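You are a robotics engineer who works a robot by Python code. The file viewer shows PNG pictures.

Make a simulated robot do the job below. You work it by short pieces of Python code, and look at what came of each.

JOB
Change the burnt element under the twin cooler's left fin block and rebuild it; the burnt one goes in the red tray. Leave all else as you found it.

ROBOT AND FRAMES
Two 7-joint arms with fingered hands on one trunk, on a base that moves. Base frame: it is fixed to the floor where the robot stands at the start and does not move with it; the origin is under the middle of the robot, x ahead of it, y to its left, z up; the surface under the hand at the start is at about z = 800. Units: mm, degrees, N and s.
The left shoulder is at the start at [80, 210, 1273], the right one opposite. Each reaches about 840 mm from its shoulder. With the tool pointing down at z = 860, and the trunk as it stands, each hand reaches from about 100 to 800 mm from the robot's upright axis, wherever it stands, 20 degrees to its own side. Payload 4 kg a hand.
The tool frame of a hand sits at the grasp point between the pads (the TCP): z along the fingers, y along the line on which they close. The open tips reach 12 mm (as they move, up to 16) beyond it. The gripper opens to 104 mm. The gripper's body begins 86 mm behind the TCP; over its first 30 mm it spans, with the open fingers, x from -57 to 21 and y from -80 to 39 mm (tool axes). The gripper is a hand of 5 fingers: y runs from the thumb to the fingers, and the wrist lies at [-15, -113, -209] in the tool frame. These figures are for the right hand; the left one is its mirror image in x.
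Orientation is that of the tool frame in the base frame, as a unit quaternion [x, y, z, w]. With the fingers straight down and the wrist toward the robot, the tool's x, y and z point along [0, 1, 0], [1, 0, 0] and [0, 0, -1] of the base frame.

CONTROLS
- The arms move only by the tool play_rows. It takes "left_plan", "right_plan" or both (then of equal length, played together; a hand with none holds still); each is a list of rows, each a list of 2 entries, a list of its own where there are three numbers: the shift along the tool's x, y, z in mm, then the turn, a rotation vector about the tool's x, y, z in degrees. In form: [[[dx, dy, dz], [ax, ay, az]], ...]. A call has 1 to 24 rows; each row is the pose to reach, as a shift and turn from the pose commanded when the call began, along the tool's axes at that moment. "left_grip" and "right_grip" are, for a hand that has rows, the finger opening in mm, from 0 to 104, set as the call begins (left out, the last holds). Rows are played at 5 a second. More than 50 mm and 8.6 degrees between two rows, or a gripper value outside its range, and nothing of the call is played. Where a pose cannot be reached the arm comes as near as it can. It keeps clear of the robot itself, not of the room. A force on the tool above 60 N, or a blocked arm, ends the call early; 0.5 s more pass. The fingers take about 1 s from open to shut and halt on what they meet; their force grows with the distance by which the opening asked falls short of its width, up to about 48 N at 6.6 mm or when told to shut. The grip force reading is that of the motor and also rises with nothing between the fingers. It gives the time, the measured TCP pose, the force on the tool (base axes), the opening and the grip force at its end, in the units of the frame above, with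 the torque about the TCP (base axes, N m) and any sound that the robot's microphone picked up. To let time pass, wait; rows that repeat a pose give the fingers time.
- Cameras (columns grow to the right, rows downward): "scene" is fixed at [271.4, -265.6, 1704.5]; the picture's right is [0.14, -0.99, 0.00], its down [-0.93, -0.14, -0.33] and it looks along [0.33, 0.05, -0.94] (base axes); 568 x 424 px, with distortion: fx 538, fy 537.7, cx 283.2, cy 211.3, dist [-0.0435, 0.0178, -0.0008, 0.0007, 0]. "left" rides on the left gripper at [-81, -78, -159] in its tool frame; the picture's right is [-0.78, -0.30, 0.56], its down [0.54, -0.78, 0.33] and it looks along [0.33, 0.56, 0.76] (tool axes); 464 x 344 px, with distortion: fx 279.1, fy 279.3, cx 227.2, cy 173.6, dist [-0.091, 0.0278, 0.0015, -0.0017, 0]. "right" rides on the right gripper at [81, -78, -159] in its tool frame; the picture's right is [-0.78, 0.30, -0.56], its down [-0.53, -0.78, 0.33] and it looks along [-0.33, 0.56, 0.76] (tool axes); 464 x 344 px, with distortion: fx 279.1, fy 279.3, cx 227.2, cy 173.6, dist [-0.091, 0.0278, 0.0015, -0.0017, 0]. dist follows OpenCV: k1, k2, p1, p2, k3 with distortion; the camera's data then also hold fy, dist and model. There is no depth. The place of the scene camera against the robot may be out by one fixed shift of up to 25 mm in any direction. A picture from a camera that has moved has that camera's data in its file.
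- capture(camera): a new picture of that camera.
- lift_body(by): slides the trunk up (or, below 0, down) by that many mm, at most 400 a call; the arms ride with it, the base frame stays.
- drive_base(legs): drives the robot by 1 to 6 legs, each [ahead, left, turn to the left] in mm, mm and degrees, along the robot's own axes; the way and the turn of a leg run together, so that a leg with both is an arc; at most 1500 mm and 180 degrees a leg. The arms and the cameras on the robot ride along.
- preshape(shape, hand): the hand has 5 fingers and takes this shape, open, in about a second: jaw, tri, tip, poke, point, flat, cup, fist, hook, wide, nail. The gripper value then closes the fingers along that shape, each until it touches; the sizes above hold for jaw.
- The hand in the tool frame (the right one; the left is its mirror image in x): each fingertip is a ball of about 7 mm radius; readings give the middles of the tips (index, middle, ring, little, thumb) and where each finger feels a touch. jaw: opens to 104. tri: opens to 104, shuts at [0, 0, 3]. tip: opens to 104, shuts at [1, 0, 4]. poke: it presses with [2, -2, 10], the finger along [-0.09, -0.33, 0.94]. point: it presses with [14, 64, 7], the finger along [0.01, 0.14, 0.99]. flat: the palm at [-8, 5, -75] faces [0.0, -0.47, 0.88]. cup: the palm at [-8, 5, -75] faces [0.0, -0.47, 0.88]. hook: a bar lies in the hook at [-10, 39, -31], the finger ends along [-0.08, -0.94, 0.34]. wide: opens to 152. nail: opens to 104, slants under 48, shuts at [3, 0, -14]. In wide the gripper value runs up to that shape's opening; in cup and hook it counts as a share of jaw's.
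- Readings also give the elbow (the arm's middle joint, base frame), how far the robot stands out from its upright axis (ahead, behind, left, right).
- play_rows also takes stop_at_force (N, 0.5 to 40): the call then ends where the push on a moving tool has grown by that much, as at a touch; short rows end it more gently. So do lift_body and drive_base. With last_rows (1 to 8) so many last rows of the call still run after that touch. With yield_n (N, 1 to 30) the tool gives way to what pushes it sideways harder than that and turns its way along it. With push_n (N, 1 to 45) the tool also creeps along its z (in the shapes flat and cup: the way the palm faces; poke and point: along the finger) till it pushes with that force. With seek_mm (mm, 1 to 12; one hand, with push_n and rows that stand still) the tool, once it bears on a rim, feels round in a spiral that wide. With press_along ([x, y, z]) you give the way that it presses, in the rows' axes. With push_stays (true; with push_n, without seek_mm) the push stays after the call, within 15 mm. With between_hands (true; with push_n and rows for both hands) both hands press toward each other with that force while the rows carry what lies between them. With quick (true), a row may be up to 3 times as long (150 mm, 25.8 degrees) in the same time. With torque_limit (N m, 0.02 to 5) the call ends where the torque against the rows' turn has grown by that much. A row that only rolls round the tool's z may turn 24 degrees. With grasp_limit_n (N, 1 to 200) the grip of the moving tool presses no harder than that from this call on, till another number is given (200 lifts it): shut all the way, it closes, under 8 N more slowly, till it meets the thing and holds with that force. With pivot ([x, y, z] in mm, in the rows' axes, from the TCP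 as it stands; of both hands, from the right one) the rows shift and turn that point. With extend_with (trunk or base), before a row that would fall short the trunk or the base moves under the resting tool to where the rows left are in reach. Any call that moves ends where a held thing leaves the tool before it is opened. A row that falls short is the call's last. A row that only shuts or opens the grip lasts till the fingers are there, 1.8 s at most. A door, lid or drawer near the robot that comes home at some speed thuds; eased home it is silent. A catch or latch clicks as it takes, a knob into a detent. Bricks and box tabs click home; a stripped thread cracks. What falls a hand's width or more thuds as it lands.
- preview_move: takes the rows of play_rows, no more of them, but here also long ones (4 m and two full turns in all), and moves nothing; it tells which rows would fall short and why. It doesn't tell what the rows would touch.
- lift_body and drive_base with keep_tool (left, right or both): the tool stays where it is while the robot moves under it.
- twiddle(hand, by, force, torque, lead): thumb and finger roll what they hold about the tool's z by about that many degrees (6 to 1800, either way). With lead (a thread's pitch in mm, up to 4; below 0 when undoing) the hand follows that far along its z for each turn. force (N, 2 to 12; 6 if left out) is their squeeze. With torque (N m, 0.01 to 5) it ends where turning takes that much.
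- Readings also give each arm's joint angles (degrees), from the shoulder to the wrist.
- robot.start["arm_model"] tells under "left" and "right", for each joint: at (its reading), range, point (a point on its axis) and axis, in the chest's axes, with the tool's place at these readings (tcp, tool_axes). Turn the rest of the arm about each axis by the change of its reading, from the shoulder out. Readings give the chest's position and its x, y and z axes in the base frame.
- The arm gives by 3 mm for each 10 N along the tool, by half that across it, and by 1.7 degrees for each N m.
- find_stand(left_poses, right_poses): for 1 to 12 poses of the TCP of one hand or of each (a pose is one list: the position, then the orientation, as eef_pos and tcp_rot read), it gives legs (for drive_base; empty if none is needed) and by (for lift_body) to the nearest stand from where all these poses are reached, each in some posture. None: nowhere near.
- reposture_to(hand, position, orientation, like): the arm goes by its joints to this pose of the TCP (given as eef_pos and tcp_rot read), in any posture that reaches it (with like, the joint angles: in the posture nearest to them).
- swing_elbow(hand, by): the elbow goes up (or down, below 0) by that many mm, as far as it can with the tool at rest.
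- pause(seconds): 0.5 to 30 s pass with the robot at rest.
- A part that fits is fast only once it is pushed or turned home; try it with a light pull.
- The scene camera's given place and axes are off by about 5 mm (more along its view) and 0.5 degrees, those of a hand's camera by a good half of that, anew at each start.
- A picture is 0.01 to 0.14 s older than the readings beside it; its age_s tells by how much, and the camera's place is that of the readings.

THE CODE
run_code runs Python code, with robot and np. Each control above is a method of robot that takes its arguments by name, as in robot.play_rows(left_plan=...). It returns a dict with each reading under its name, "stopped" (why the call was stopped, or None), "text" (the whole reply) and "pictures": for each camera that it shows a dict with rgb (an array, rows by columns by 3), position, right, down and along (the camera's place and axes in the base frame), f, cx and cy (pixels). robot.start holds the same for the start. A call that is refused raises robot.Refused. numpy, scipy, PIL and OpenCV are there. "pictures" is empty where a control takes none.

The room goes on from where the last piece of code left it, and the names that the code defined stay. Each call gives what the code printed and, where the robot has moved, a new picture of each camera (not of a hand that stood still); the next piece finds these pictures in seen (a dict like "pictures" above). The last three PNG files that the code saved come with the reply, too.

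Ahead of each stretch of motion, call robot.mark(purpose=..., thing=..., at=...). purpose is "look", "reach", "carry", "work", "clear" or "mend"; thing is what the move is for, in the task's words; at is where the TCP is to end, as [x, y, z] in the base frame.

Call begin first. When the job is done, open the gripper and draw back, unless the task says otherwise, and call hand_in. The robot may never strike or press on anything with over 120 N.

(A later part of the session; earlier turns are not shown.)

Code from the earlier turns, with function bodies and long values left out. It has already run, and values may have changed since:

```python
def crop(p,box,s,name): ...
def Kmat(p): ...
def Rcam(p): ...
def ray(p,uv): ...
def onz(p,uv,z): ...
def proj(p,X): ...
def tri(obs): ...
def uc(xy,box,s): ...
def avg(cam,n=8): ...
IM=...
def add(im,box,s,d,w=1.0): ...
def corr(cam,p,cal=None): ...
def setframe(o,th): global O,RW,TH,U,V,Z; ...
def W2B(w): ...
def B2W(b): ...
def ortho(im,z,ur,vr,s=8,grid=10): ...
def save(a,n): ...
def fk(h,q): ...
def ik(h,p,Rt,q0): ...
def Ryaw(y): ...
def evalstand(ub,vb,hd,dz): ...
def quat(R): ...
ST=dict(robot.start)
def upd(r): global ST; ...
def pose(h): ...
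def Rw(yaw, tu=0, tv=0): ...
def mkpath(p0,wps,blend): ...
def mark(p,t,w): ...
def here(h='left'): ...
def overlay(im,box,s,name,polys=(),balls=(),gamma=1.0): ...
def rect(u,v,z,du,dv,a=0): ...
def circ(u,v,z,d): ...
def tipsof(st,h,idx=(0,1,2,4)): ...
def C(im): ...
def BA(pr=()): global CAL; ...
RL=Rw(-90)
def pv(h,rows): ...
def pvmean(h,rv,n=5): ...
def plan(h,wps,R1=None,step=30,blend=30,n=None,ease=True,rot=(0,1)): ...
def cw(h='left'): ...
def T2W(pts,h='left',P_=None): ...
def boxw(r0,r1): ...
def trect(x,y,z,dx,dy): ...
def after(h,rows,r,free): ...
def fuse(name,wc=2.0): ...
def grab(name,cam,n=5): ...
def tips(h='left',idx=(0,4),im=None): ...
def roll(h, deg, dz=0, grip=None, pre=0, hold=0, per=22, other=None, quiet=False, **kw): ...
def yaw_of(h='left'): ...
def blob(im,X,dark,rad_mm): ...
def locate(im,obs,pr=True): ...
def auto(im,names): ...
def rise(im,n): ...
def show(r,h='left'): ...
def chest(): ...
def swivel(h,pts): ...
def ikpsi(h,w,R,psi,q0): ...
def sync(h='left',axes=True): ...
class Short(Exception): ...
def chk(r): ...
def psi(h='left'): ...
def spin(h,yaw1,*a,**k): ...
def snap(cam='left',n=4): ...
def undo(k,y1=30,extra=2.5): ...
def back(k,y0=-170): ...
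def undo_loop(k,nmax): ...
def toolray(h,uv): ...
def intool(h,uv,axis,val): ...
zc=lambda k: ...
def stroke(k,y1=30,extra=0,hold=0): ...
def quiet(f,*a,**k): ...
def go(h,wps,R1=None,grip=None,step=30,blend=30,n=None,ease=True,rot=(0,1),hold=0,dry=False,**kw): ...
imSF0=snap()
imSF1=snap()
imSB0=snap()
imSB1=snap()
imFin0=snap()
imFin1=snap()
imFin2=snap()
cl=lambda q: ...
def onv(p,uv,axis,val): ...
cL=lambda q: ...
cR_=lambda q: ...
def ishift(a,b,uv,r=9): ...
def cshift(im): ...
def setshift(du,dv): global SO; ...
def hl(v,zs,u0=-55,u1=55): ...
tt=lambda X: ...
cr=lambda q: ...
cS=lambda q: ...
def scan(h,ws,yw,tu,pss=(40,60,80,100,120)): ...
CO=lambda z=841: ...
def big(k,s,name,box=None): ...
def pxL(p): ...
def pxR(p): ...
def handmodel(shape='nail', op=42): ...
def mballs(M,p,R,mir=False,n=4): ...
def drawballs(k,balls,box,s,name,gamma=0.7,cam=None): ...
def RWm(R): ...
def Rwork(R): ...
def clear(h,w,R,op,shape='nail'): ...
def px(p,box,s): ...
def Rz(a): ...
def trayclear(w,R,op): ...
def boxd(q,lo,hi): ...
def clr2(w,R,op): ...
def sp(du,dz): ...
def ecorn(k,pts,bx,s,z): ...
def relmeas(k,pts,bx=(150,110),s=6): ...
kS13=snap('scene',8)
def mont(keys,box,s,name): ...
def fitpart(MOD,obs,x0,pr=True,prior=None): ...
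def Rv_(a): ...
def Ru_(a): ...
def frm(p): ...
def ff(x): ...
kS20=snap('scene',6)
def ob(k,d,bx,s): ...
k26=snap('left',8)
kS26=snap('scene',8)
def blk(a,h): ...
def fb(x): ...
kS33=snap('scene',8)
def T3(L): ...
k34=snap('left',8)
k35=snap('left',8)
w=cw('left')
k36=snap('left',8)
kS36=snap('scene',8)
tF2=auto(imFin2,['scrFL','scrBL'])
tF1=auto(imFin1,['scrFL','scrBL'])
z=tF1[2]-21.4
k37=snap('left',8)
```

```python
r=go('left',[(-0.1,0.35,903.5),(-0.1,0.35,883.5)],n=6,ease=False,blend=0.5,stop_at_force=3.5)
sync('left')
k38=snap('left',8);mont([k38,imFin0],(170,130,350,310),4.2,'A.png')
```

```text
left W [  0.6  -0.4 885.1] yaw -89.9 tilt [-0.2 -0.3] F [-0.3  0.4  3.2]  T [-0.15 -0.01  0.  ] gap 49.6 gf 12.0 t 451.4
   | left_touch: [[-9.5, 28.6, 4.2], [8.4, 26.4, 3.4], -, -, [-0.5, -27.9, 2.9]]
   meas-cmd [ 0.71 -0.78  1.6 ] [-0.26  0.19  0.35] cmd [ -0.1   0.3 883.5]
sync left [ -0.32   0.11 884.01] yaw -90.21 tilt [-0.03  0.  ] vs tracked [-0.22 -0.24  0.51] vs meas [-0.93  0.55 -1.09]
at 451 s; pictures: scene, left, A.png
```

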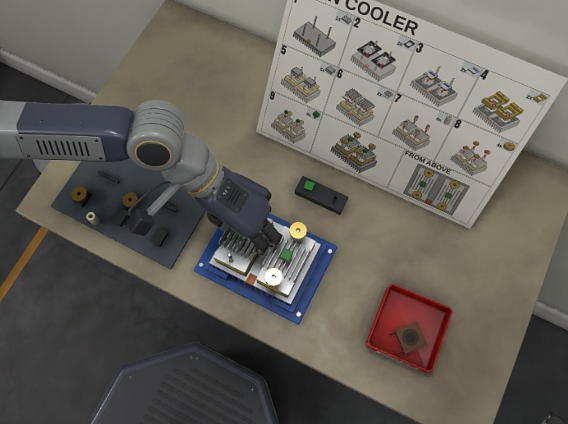

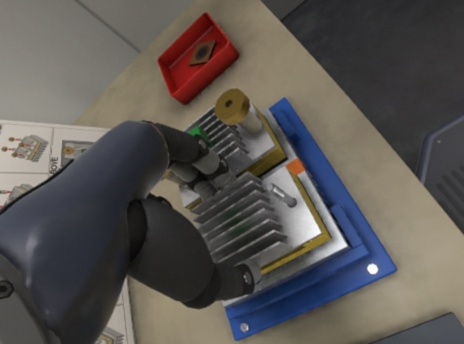

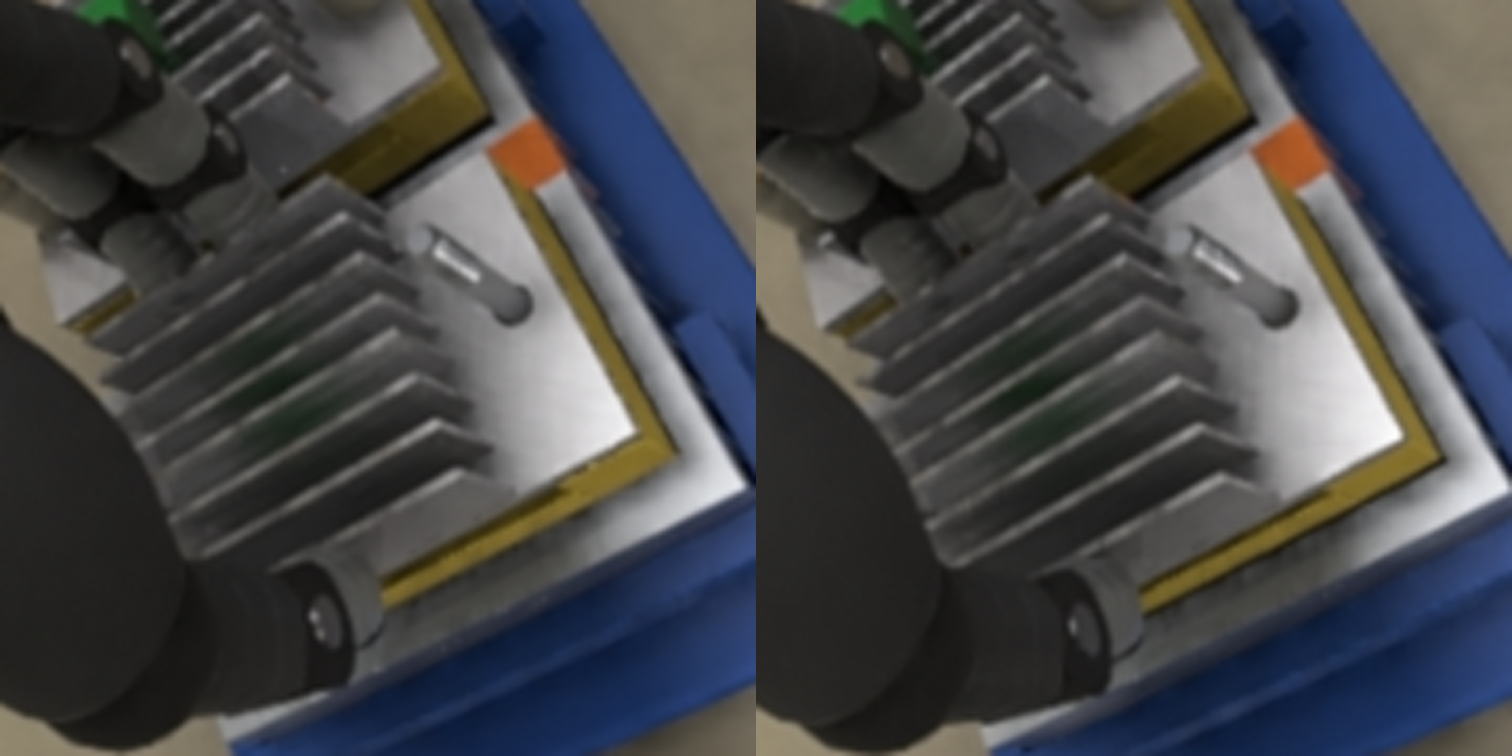

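```python
mark('clear','fin block',(-0.3,1,925))
r=go('left',[(-0.3,0.7,885.3)],grip=56,n=2,ease=False)
r=go('left',[(-0.3,1.0,925)],n=5)
k39=snap('left',8);big(k39,6,'A.png',(190,130,400,334))
print([ (k,np.round(B2W(IM[k][2][0]),1)) for k in(imSF0,imSF1,imSB0,imSB1)])
mont([imSF0,imSF1],(170,140,350,310),4.2,'B.png');mont([imSB0,imSB1],(170,140,350,310),4.2,'C.png')
```

```text
left W [  0.1   1.  885. ] yaw -89.9 tilt [-0.2 -0.3] F [0.3 1.7 2.1]  T [-0.08 -0.02  0.02] gap 56.0 gf 0.0 t 453.1
   meas-cmd [ 0.43  0.29 -0.3 ] [-0.26  0.16  0.33] cmd [ -0.3   0.7 885.3]
left W [ -0.1   1.2 924.8] yaw -89.9 tilt [-0.2 -0.3] F [ 0.1 -0.4 -0.4]  T [-0.02  0.    0.  ] gap 56.1 gf 0.1 t 454.6
   meas-cmd [ 0.24  0.24 -0.2 ] [-0.26  0.16  0.33] cmd [ -0.3   1.  925. ]
[('L_19', array([-40.8,  -0.1, 888.7])), ('L_20', array([-39.9,  -0.8, 939. ])), ('L_24', array([ 41.7,   1. , 888.6])), ('L_25', array([ 40.9,   1.3, 938.2]))]
at 455 s; pictures: scene, left, A.png, B.png, C.png
```

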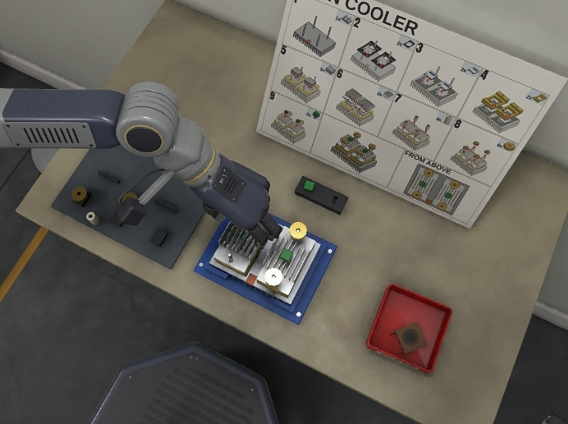

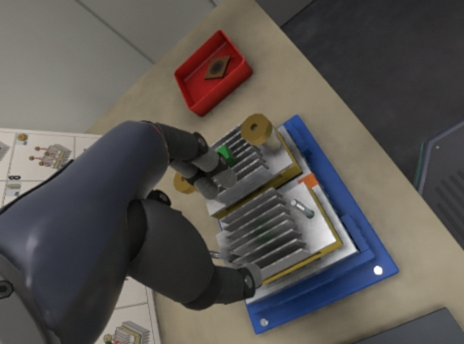

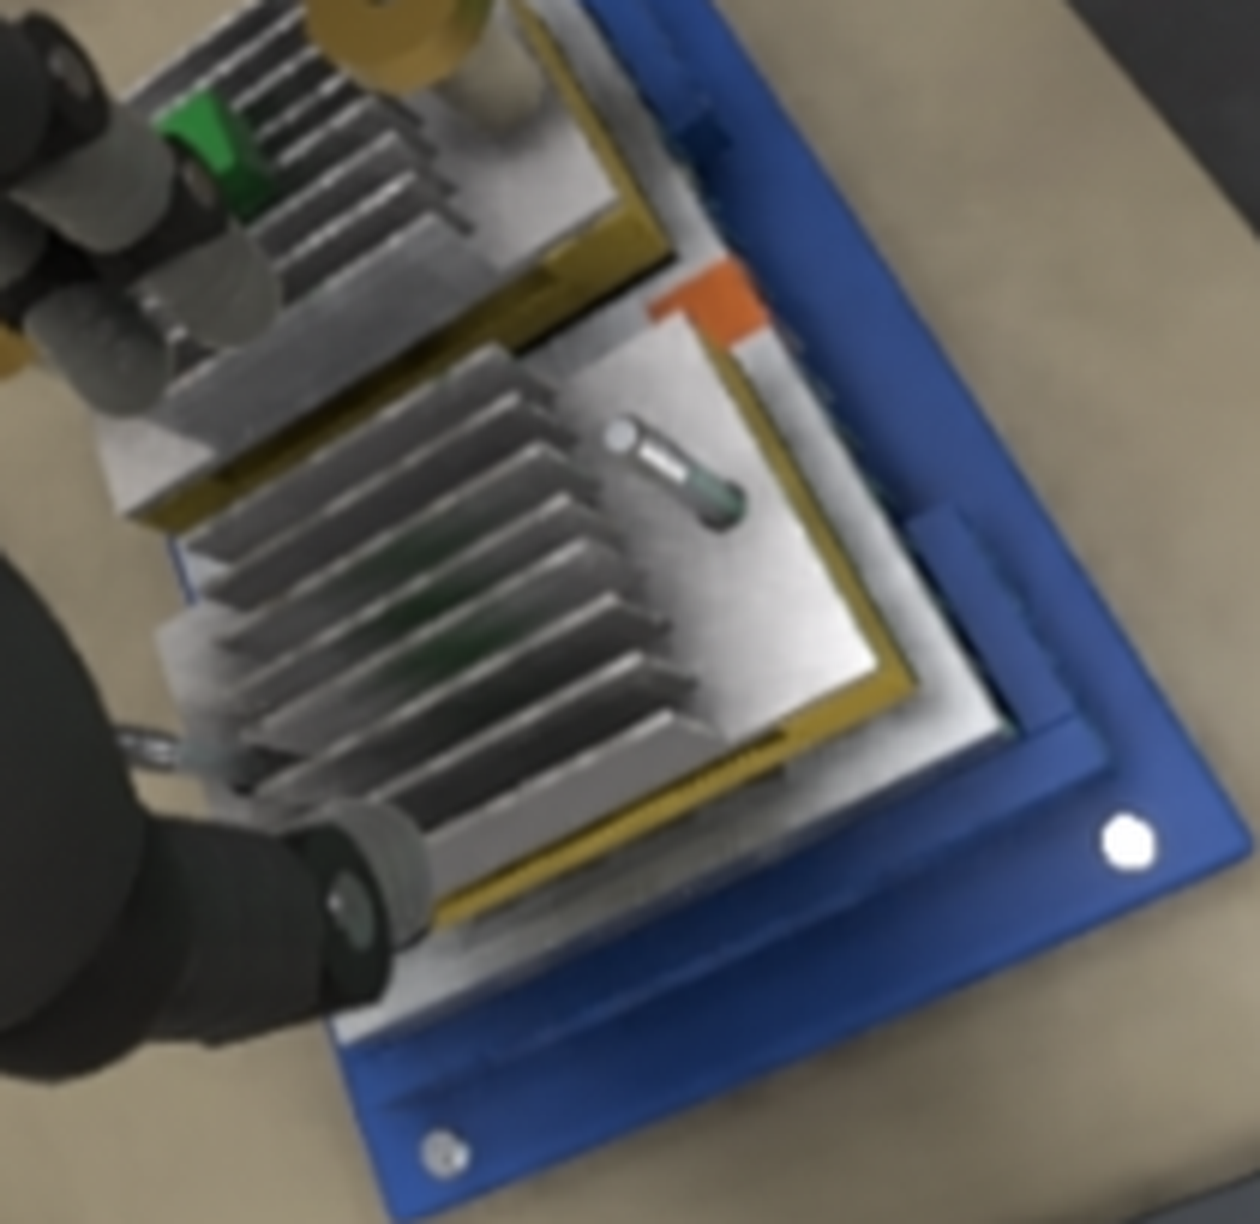

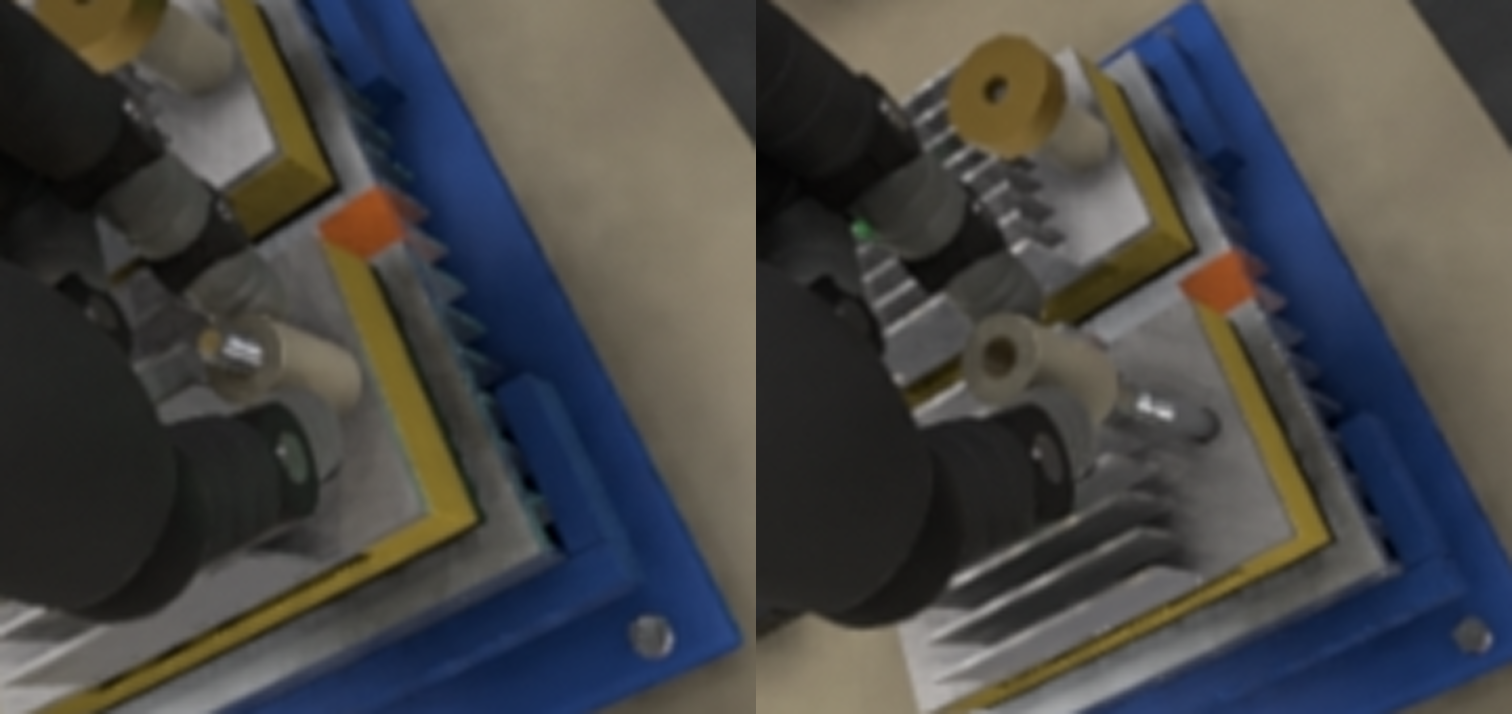

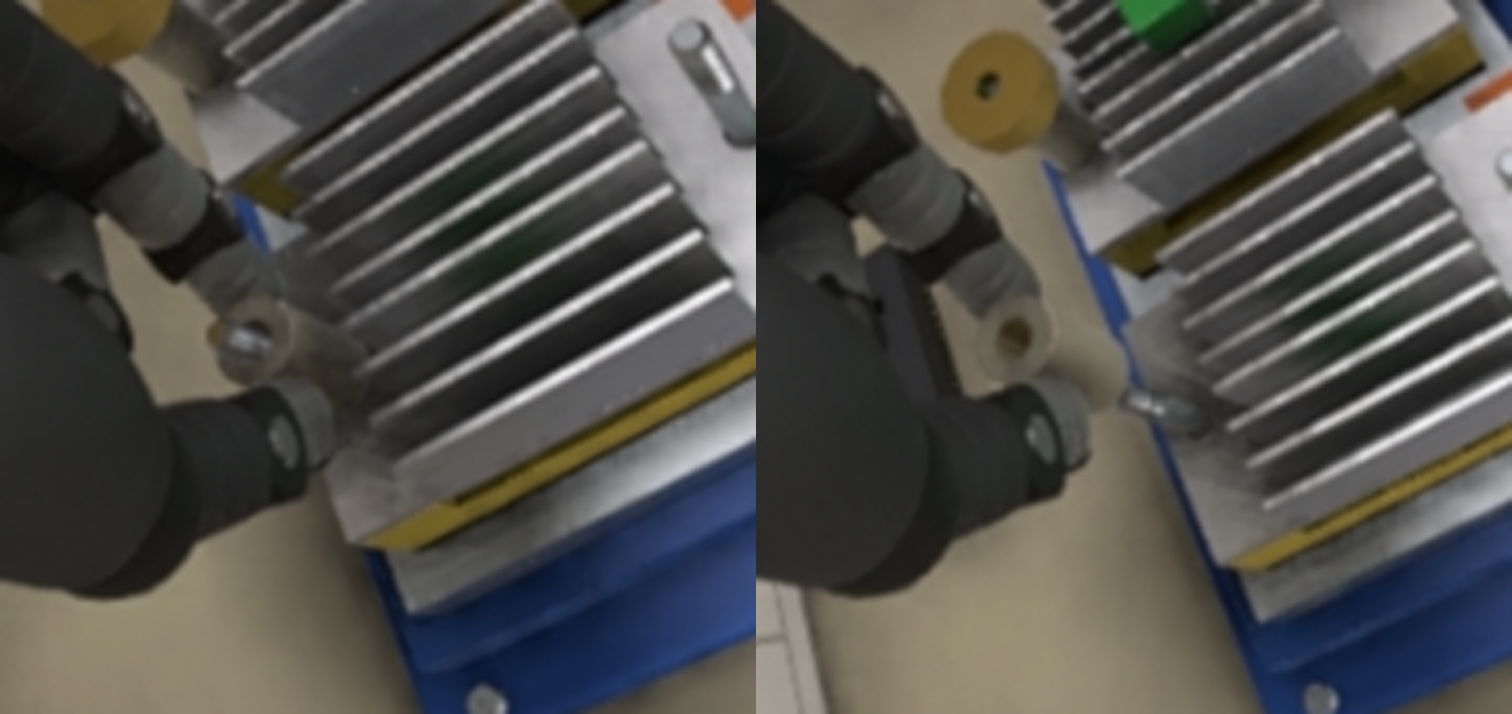

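```python
auto(k34,['scrFL','scrBL']);
def cen(k,guess,rad=7,dark=True):
    a=IM[k][1]['rgb'].astype(float).mean(2);x,y=guess
    for it in range(4):
        yy,xx=np.mgrid[0:a.shape[0],0:a.shape[1]];m=(xx-x)**2+(yy-y)**2<=rad**2
        v=a[m];th=(v.min()+np.percentile(v,80))/2;w=np.clip(th-v,0,None)
        x,y=(xx[m]*w).sum()/w.sum(),(yy[m]*w).sum()/w.sum()
    return np.array([x,y])
def T4(L):
    uv=[(k,cen(k,g,r_)) for k,g,r_ in L]
    X,e=tri([(C(k),p) for k,p in uv]);return np.round(B2W(X),1),np.round(e,1).tolist(),[np.round(p,1).tolist() for k,p in uv]
print('slF',T4([(k26,(297.5,264.8),7),(kS20,(90.1,215.6),3),(k34,(372,126),6)]))
print('slB',T4([(k34,(197,193.5),4),(kS13,(155.4,152.9),3),(k35,(180.5,187),4)]))
print('nutF',T4([(k34,(286.2,142),6),(kS20,(129.5,199),4),(k26,(225.5,253.3),6)]))
print('nutB',T4([(k34,(375.5,197),9),(kS33,(78.3,193),4),(k35,(372,187.5),9)]))
```

```text
2 features
L_118 located TCP [ 37.38 280.76 861.57] shift [-0.13  0.79 -0.61] res [-0.  -0.3  0.1  0.6]
slF (array([-77.3, 258.3, 830.1]), [[0.2, 0.7], [0.3, -0.1], [0.5, -0.7]], [[298.3, 265.0], [90.1, 216.0], [372.8, 125.9]])
slB (array([ 74.8, 221. , 830.7]), [[-0.3, -0.2], [-0.0, -0.1], [0.5, 0.1]], [[197.4, 193.5], [155.4, 153.0], [180.3, 186.4]])
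nutF (array([-17.9, 220.2, 817.7]), [[0.1, -0.6], [0.2, 0.0], [-0.0, 0.8]], [[286.3, 142.2], [129.5, 199.0], [225.4, 253.3]])
nutB (array([-51.2, 301.6, 827.8]), [[-0.0, -0.4], [0.3, -0.3], [1.3, 0.0]], [[375.5, 196.9], [78.3, 193.2], [371.7, 186.8]])
at 455 s; pictures: none, as the robot has not moved
```

```python
mark('reach','front sleeve',(-77.4,258,828.5))
r=robot.preshape(shape='tip',hand='left');upd(r)
r=go('left',[(-15,70,930),(-77.0,257.0,905),(-77.0,257.0,848)],R1=RL,grip=22,n=12,blend=30)
sync('left');print(ST['left_fingertips'])
k40=snap('left',8);t40=auto(k40,['scrFL','scrBL']);big(k40,7,'A.png',(180,150,330,310))
```

```text
left W [-77.7 259.  848.6] yaw -90.0 tilt [-0.2 -0.2] F [ 0.5 -0.   0. ]  T [-0.01 -0.    0.02] gap 19.8 gf 0.0 t 458.4
   meas-cmd [-0.65  1.96  0.6 ] [-0.15  0.21  0.01] cmd [-77. 257. 848.]
sync left [-76.63 257.18 848.  ] yaw -90.04 tilt [0. 0.] vs tracked [0.37 0.18 0.  ] vs meas [ 1.02 -1.78 -0.6 ]
[[0.0, 16.7, 3.8], [9.5, -4.0, -47.0], [25.5, -6.8, -55.4], [36.4, -7.0, -61.4], [-0.2, -18.7, 3.2]]
1 features
L_125 located TCP [-77.65 258.21 847.32] shift [-0.38  0.43 -0.63] res [0.1 0.1]
at 458 s; pictures: scene, left, A.png
```

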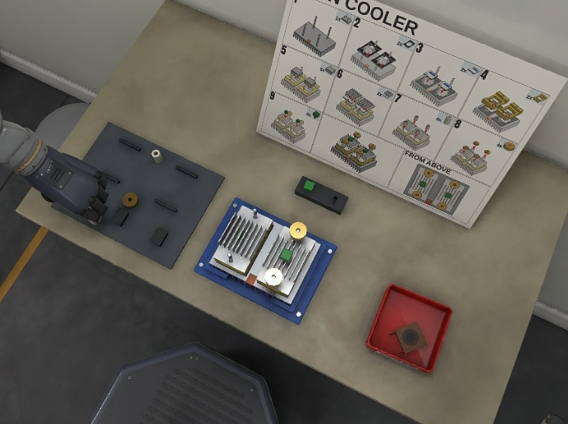

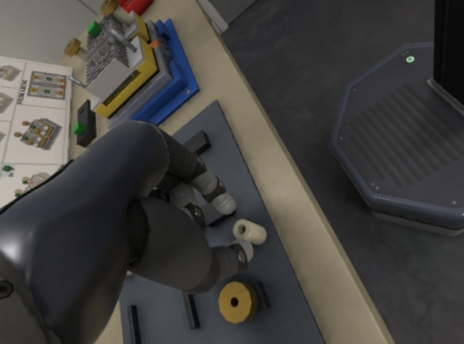

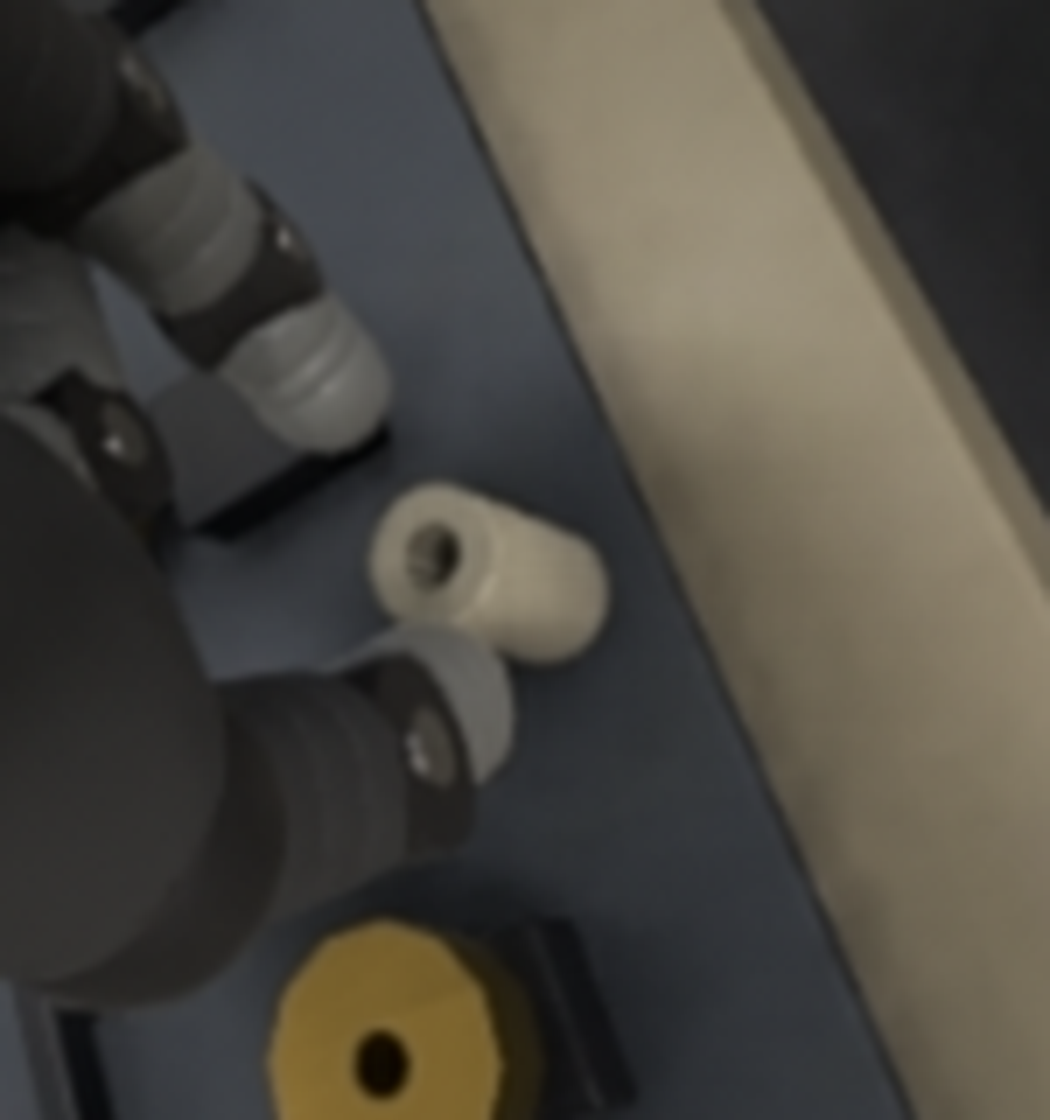

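```python
s=relmeas(k40,{'top':((432,554),830.5),'bot':((548,598),803)},(180,150),7);print(s,s['top']-t40,s['bot']-t40)
print('SF1',intool('left',px((998-756,357),(170,140),4.2),2,-2.8),'SB1',intool('left',px((1015-756,340),(170,140),4.2),2,-2.8))
print('itip',intool('left',px((330,395),(180,150),7),2,3.8),'ttip',intool('left',px((445,700),(180,150),7),2,3.2))
```

```text
{'top': array([-76.81933319, 257.72722177, 830.5       ]), 'bot': array([-75.97248772, 257.4751278 , 803.        ])} [  0.8277891   -0.48025809 -16.82185533] [  1.67463457  -0.73235206 -44.32185533]
SF1 [ 0.58288224 -0.377654   -2.8       ] SB1 [-3.3059122   0.62535042 -2.8       ]
itip [-0.44169731 15.80774682  3.8       ] ttip [ -1.46081956 -18.90568516   3.2       ]
at 458 s; pictures: none, as the robot has not moved
```

```python
r=go('left',[(-75.6,255.8,829.0)],n=4)
mark('work','front sleeve: pinch',(-75.6,255.8,829))
r=robot.play_rows(left_plan=[[[0,0,0],[0,0,0]]]*3,left_grip=0,grasp_limit_n=4);upd(r);show(r)
k41=snap('left',8);big(k41,7,'A.png',(180,150,330,310))
```

```text
left W [-74.7 256.2 829. ] yaw -90.0 tilt [-0.2 -0.2] F [ 0.4  0.6 -0.1]  T [-0.   -0.02 -0.01] gap 19.8 gf 0.1 t 459.4
   meas-cmd [0.9  0.36 0.  ] [-0.15  0.21  0.05] cmd [-75.6 255.8 829. ]
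left W [-74.7 256.2 829.2] yaw -90.0 tilt [-0.2 -0.2] F [ 0.2  0.4 -0.3] Fm [-0.1 -0.3 -0. ] T [ 0.01  0.03 -0.01] gap 6.8 gf 2.9 t 460.7
at 461 s; pictures: scene, left, A.png
```

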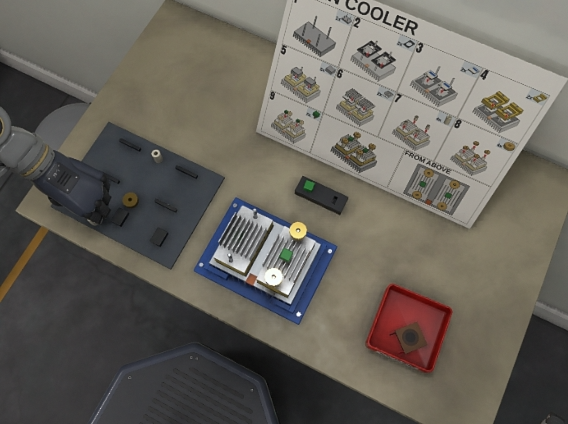

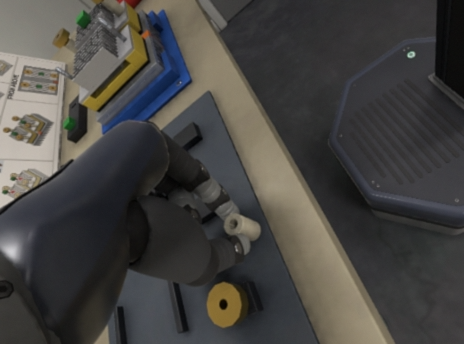

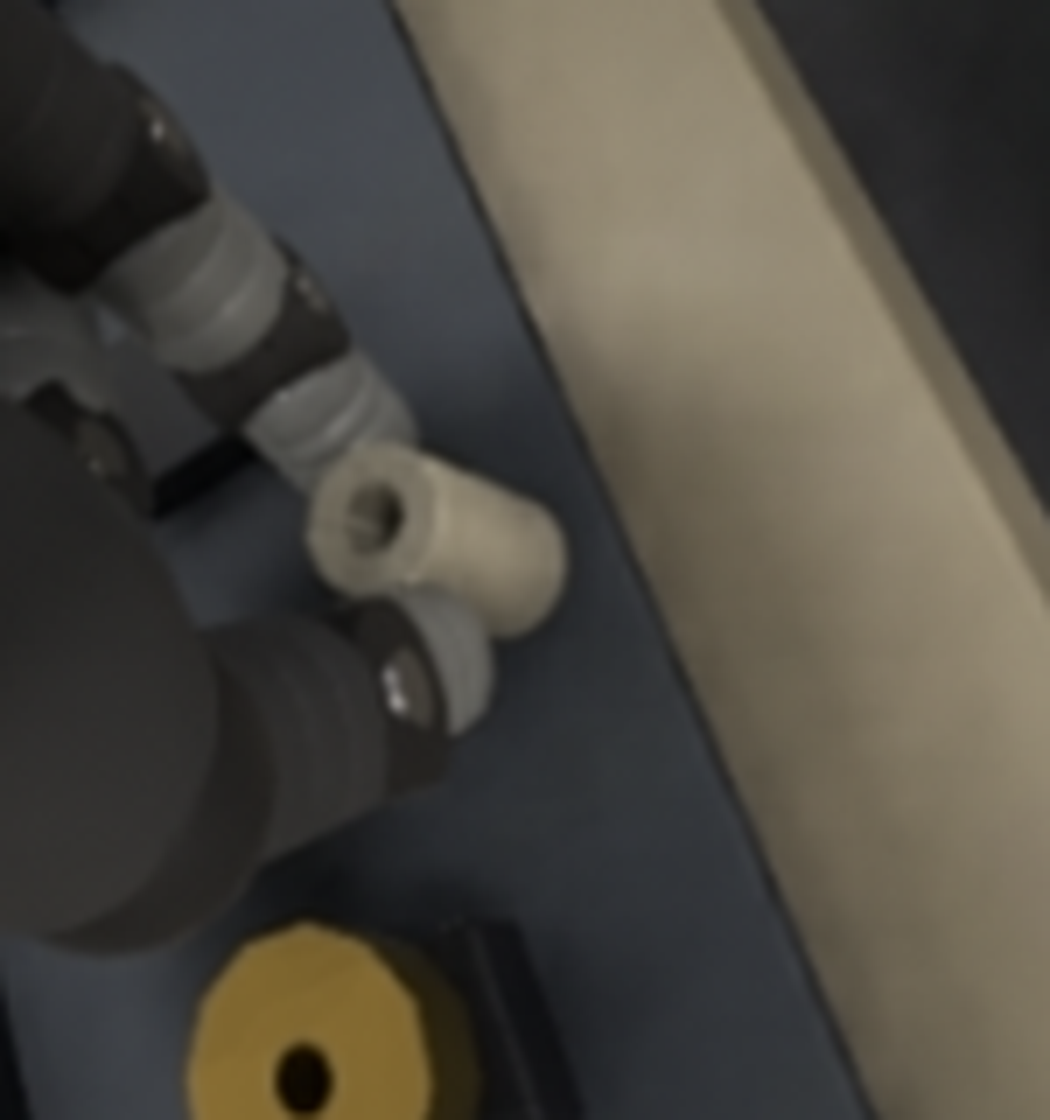

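```python
print([l for l in r['text'].split('\n') if l.startswith('left_')])
mark('carry','front sleeve',(-41,0,890))
r=go('left',[(-75.6,255.8,843)],n=3)
print(ST['left_fingertips'])
k42=snap('left',8);mont([k42,k41],(180,150,330,310),5,'A.png')
```

```text
['left_eef_pos: [532.4, 104.4, 829.2]', 'left_tcp_rot: [0.987, -0.162, -0.002, 0.001]', 'left_wrist_force: [0.3, 0.3, -0.3]', 'left_mean force: [-0.16, -0.27, -0.02]', 'left_ft_torque: [0.02, 0.02, -0.01]', 'left_finger_gap: 6.8', 'left_grasp_force: 2.9', 'left_shape: tip', 'left_fingertips: [[-0.6, 8.7, 3.8], [9.0, -3.1, -53.5], [25.3, -6.3, -60.8], [36.6, -7.0, -65.6], [-0.6, -13.6, 3.3]]', 'left_joint angles: [85.1, 68.2, -106.2, 100.8, 102.4, -69.1, -79.7]', 'left_elbow: [365.8, 411.1, 1087.2]']
left W [-74.6 255.8 829. ] yaw -90.0 tilt [-0.2 -0.2] F [0.4 0.  0.8]  T [-0.02 -0.02  0.01] gap 0.0 gf 3.3 t 461.4
   | stopped in row 2 (left hand): the held thing left the tool; the commanded pose is now the measured one
   meas-cmd [ 1.03 -0.02  0.  ] [-0.15  0.21  0.05] cmd [-75.6 255.8 829. ]
[[-0.8, 4.4, 3.6], [8.6, -3.8, -46.6], [24.8, -7.1, -55.7], [37.3, -8.0, -60.8], [-0.3, -7.1, 3.9]]
at 461 s; pictures: scene, left, A.png
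```

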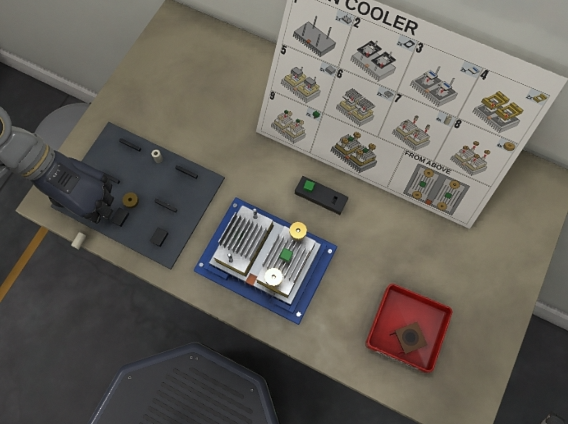

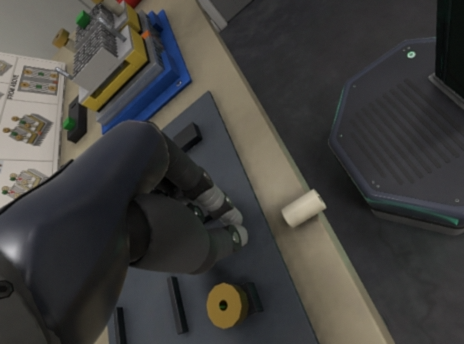

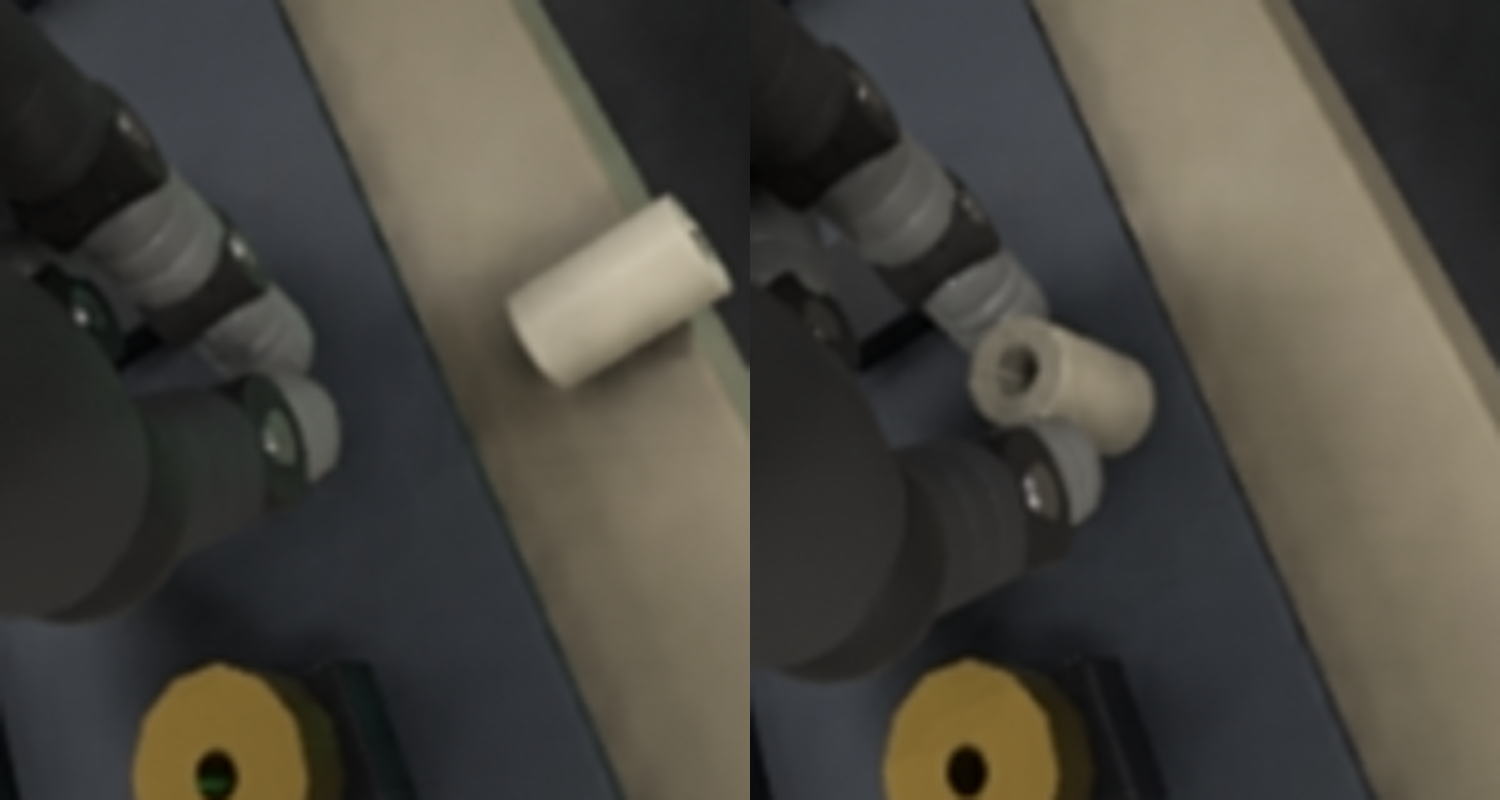

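```python
sync('left')
k43=snap('left',8);kS43=snap('scene',10)
t43=auto(k43,['scrFL','scrBL'])
big(k43,12,'A.png',(255,165,345,250));big(kS43,20,'S.png',(52,215,107,265))
mont([k42,k43],(255,165,345,250),7,'B.png')
auto(k41,['scrFL','scrBL'])
print('k41 sleeve in tool',intool('left',px((374,518),(180,150),7),2,-1.3),intool('left',px((505,568),(180,150),7),2,26.2))
```

```text
sync left [-75.16 255.67 829.04] yaw -90.0 tilt [-0.14 -0.14] vs tracked [ 0.44 -0.13  0.04] vs meas [-0.58 -0.11  0.04]
1 features
L_128 located TCP [-75.2  255.75 828.83] shift [-0.21 -0.02 -0.07] res [ 0. -0.]
1 features
L_126 located TCP [-75.28 256.15 828.84] shift [ 0.01  0.13 -0.14] res [0. 0.]
k41 sleeve in tool [-3.0434021  -1.24639807 -1.3       ] [-2.13962184 -0.88525512 26.2       ]
at 461 s; pictures: scene, A.png, S.png, B.png
```

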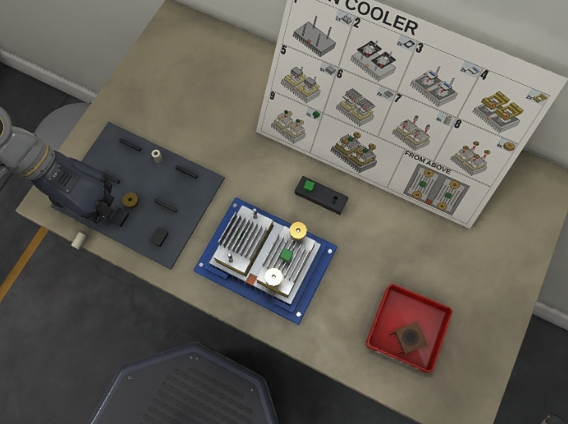

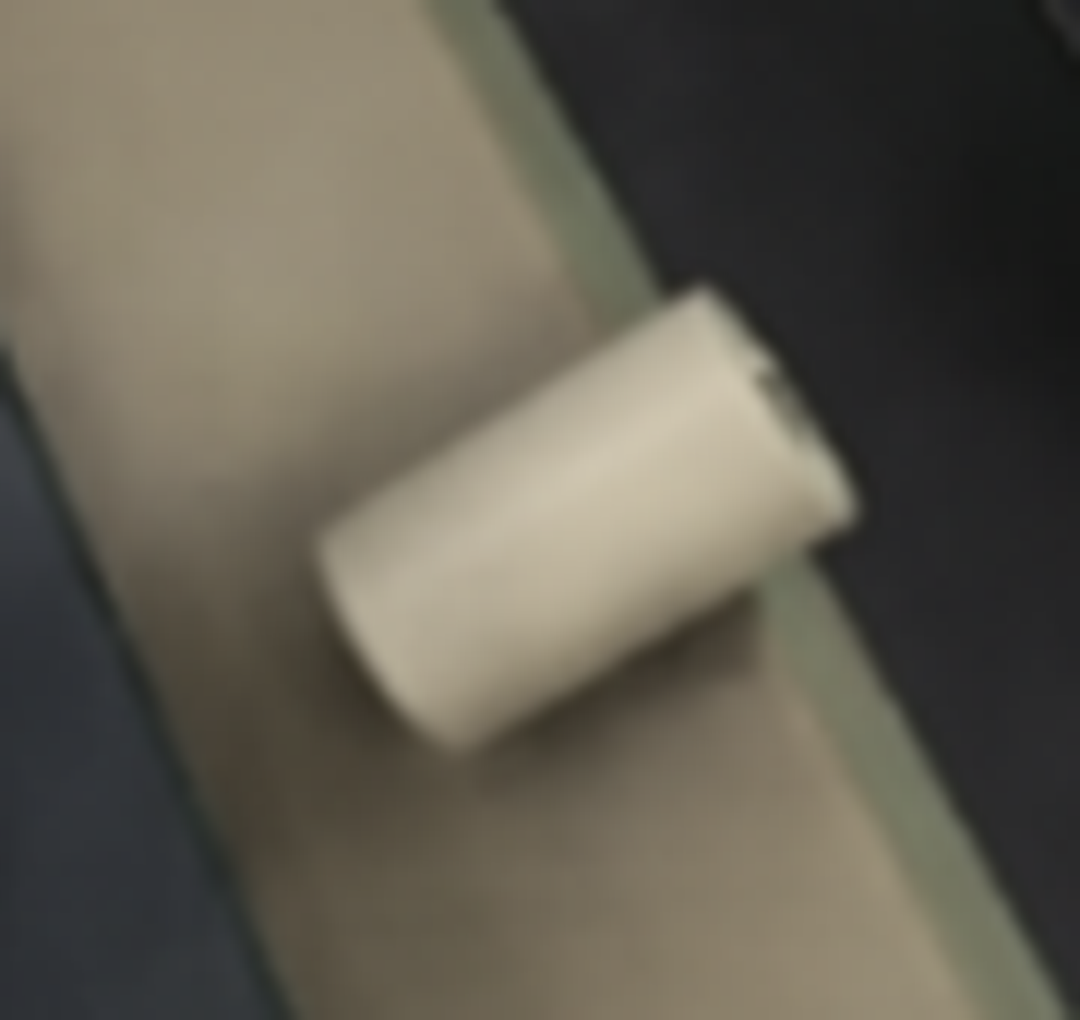

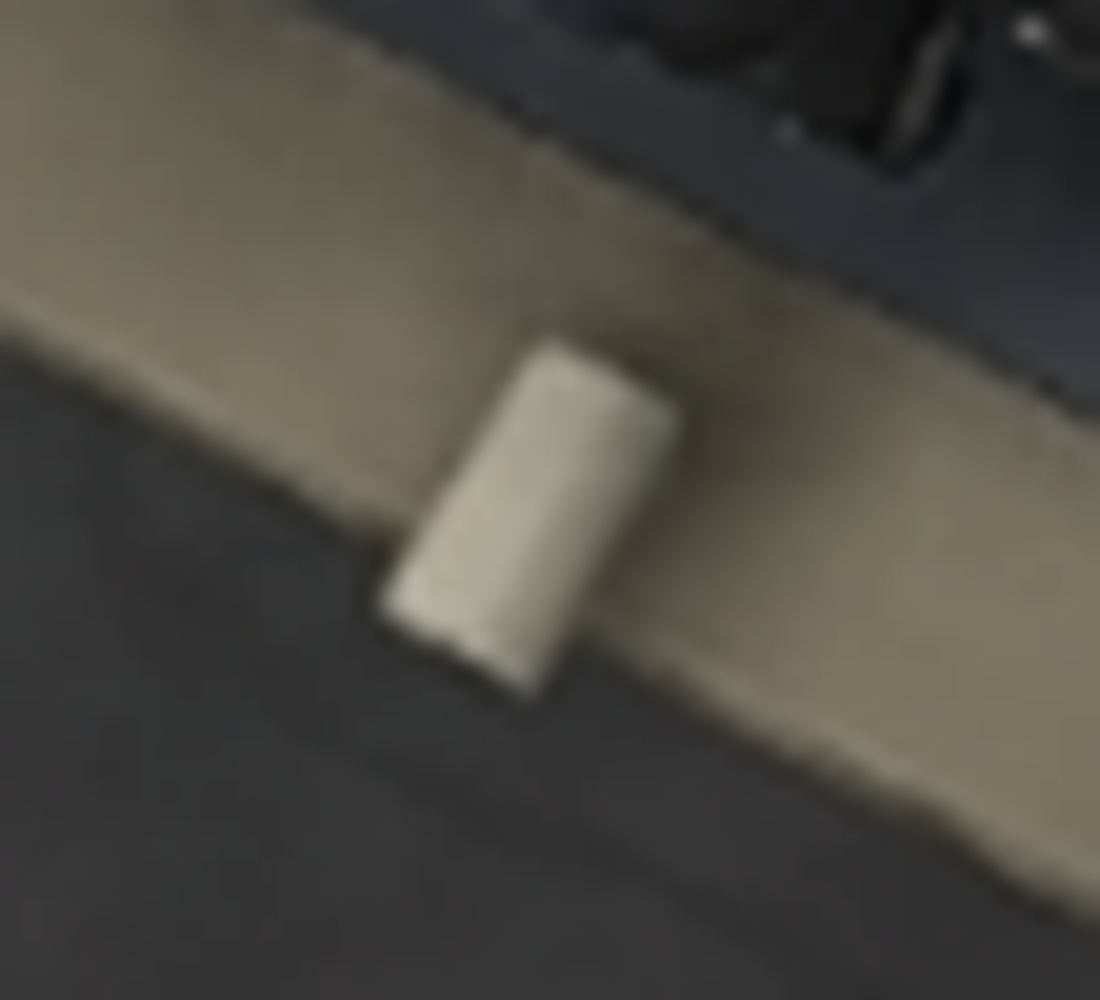

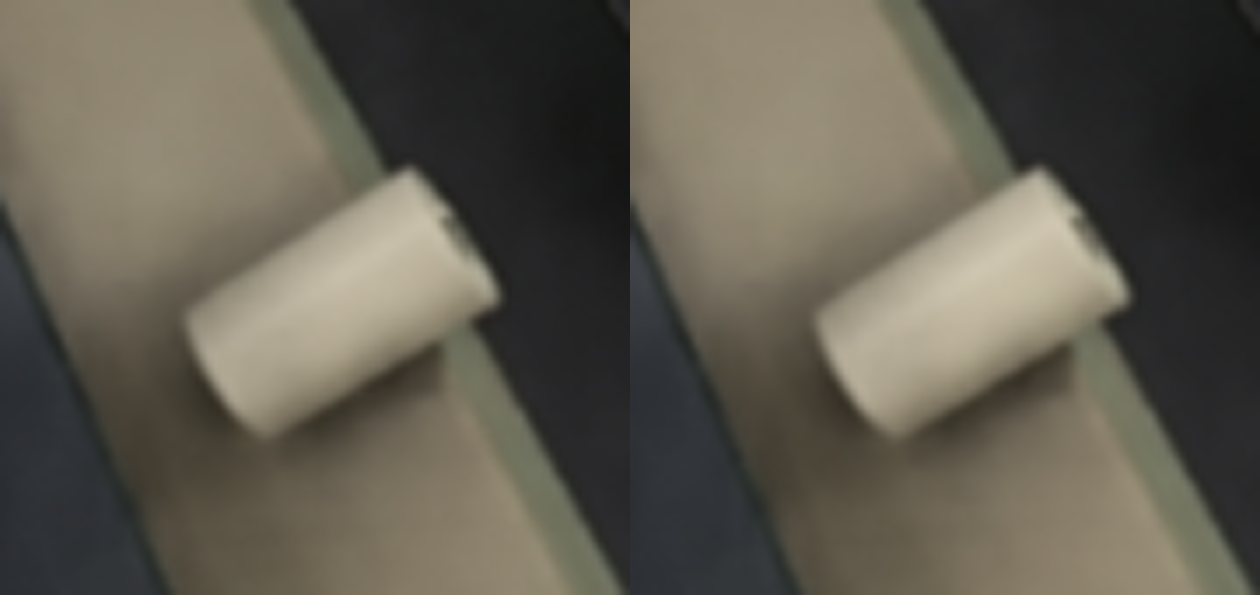

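```python
bL=(255,165);bS=(52,215)
Fe,e1=T3([(k43,(782.5,397.5),bL,12),(kS43,(454,652.5),bS,20)]);Be,e2=T3([(k43,(387.5,652),bL,12),(kS43,(616,374),bS,20)])
print(Fe,e1,Be,e2,np.linalg.norm(Be-Fe))
for z in(807,808,809):
    a=relmeas(k43,{'F':((782.5,397.5),z),'B':((387.5,652),z)},bL,12);b=relmeas(kS43,{'F':((454,652.5),z),'B':((616,374),z)},bS,20)
    print(z,{k:np.round(v,1) for k,v in a.items()},{k:np.round(v,1) for k,v in b.items()})
print('edge',relmeas(k43,{'a':((420,0),801),'b':((985,1020),801),'mat':((0,345),803)},bL,12),relmeas(kS43,{'a':((0,305),801),'b':((1100,900),801)},bS,20))
```

```text
[-134.3  262.6  807.2] [[0.6, -0.4], [0.1, -0.2]] [-107.3  264.1  807.5] [[0.1, -0.0], [0.0, -0.0]] 27.043298615368663
807 {'F': array([-133.8,  262.6,  807. ]), 'B': array([-107.1,  263.9,  807. ])} {'F': array([-134.7,  262.6,  807. ]), 'B': array([-107.3,  264.3,  807. ])}
808 {'F': array([-133.9,  263. ,  808. ]), 'B': array([-107.4,  264.3,  808. ])} {'F': array([-134.8,  262.2,  808. ]), 'B': array([-107.4,  263.8,  808. ])}
809 {'F': array([-134. ,  263.3,  809. ]), 'B': array([-107.7,  264.7,  809. ])} {'F': array([-134.8,  261.7,  809. ]), 'B': array([-107.5,  263.3,  809. ])}
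edge {'a': array([-125.75495176,  225.04398595,  801.        ]), 'b': array([-126.3482673 ,  295.70249917,  801.        ]), 'mat': array([-91.35950119, 230.95804216, 803.        ])} {'a': array([-126.58616541,  319.23315607,  801.        ]), 'b': array([-126.88604826,  203.29058455,  801.        ])}
at 461 s; pictures: none, as the robot has not moved
```

```python
SLc=np.array([-120.8,263.4,807.4]);sa=3.2
def Rpick(th): return Rz(sa)@Rv_(-th)@Rw(-90)
def tcp_for(c,R,off=(-0.3,-1.0,3.6)): return np.array(c)-Rwork(R)@np.array(off)
for th in(40,45,50,55):
    R=Rpick(th);w=tcp_for(SLc,R)
    print(th,np.round(w,1))
    try: go('left',[(-80,258,850),tuple(w+[0,0,40]),tuple(w)],R1=R,n=14,dry=True)
    except Exception as e: print('E',e)
print(np.round(Rwork(Rw(0,-45)),3))
```

```text
40 [-122.8  262.3  810.4]
every row is in reach
left fingertips at the last pose, as now bent (base frame): [[489.0, 120.0, 807.0], [467.0, 136.0, 852.0], [475.0, 137.0, 869.0], [480.0, 136.0, 881.0], [493.0, 132.0, 807.0]]
45 [-123.1  262.3  810.2]
left hand would fall short: row 12, 13, 14 (row 12: joint 1, 3, 7 at its end (1 is at the shoulder); short by 5.0 mm and 3.0 degrees; another posture of the arm reaches the last pose; with extend_with the robot looks for a place from which the rows are in reach)
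left fingertips at the last pose, as now bent (base frame): [[489.0, 120.0, 807.0], [464.0, 137.0, 850.0], [470.0, 138.0, 867.0], [474.0,
50 [-123.3  262.3  809.9]
left hand would fall short: row 11, 12, 13, 14 (row 11: joint 1, 3, 7 at its end (1 is at the shoulder); short by 6.0 mm and 4.0 degrees; another posture of the arm reaches the last pose; with extend_with the robot looks for a place from which the rows are in reach)
left fingertips at the last pose, as now bent (base frame): [[489.0, 120.0, 807.0], [460.0, 138.0, 847.0], [465.0, 139.0, 865.0], [46
55 [-123.5  262.2  809.7]
left hand would fall short: row 10, 11, 12, 13, 14 (row 10: joint 1, 3, 7 at its end (1 is at the shoulder); short by 6.0 mm and 4.0 degrees; another posture of the arm reaches the last pose; with extend_with the robot looks for a place from which the rows are in reach)
left fingertips at the last pose, as now bent (base frame): [[489.0, 120.0, 807.0], [457.0, 138.0, 844.0], [460.0, 141.0, 862.0],
[[-0.     1.     0.   ]
 [ 0.707 -0.    -0.707]
 [-0.707  0.    -0.707]]
at 461 s; pictures: scene
```

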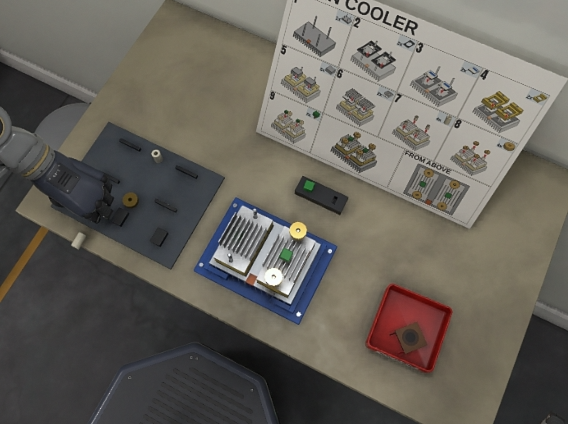

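```python
TH_=40;RPk=Rpick(TH_);wP=tcp_for(SLc,RPk)
mark('mend','front sleeve (fallen over at the table edge)',tuple(wP))
r=go('left',[(-82,257,848),tuple(wP+[0,0,40]),tuple(wP+[0,0,18])],R1=RPk,grip=22,n=11,blend=15,rot=(0.05,0.85),grasp_limit_n=1.5)
psi('left');sync('left');print(ST['left_fingertips'])
k44=snap('left',8);kS44=snap('scene',8);big(k44,3,'A.png');big(kS44,14,'S.png',(30,195,115,275))
```

```text
left hand would fall short: row 10, 11 (row 10: joint 1, 3, 7 at its end (1 is at the shoulder); short by 5.0 mm and 1.0 degrees; another posture of the arm reaches the last pose; with extend_with the robot looks for a place from which the rows are in reach)
left fingertips at the last pose, as now bent (base frame): [[489.0, 120.0, 825.0], [467.0, 136.0, 870.0], [475.0, 137.0, 887.0], [480.0, 136.0, 899.0], [493.0, 132.0, 825.0]]
Traceback (most recent call last):
  File "code172", line 4, in <module>
    r=go('left',[(-82,257,848),tuple(wP+[0,0,40]),tuple(wP+[0,0,18])],R1=RPk,grip=22,n=11,blend=15,rot=(0.05,0.85),grasp_limit_n=1.5)
  File "code50", line 7, in go
    if not t.startswith('every row'): print(t);raise Short('preview')
                                               ^^^^^^^^^^^^^^^^^^^^^^
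Short: preview
at 461 s; pictures: scene
```

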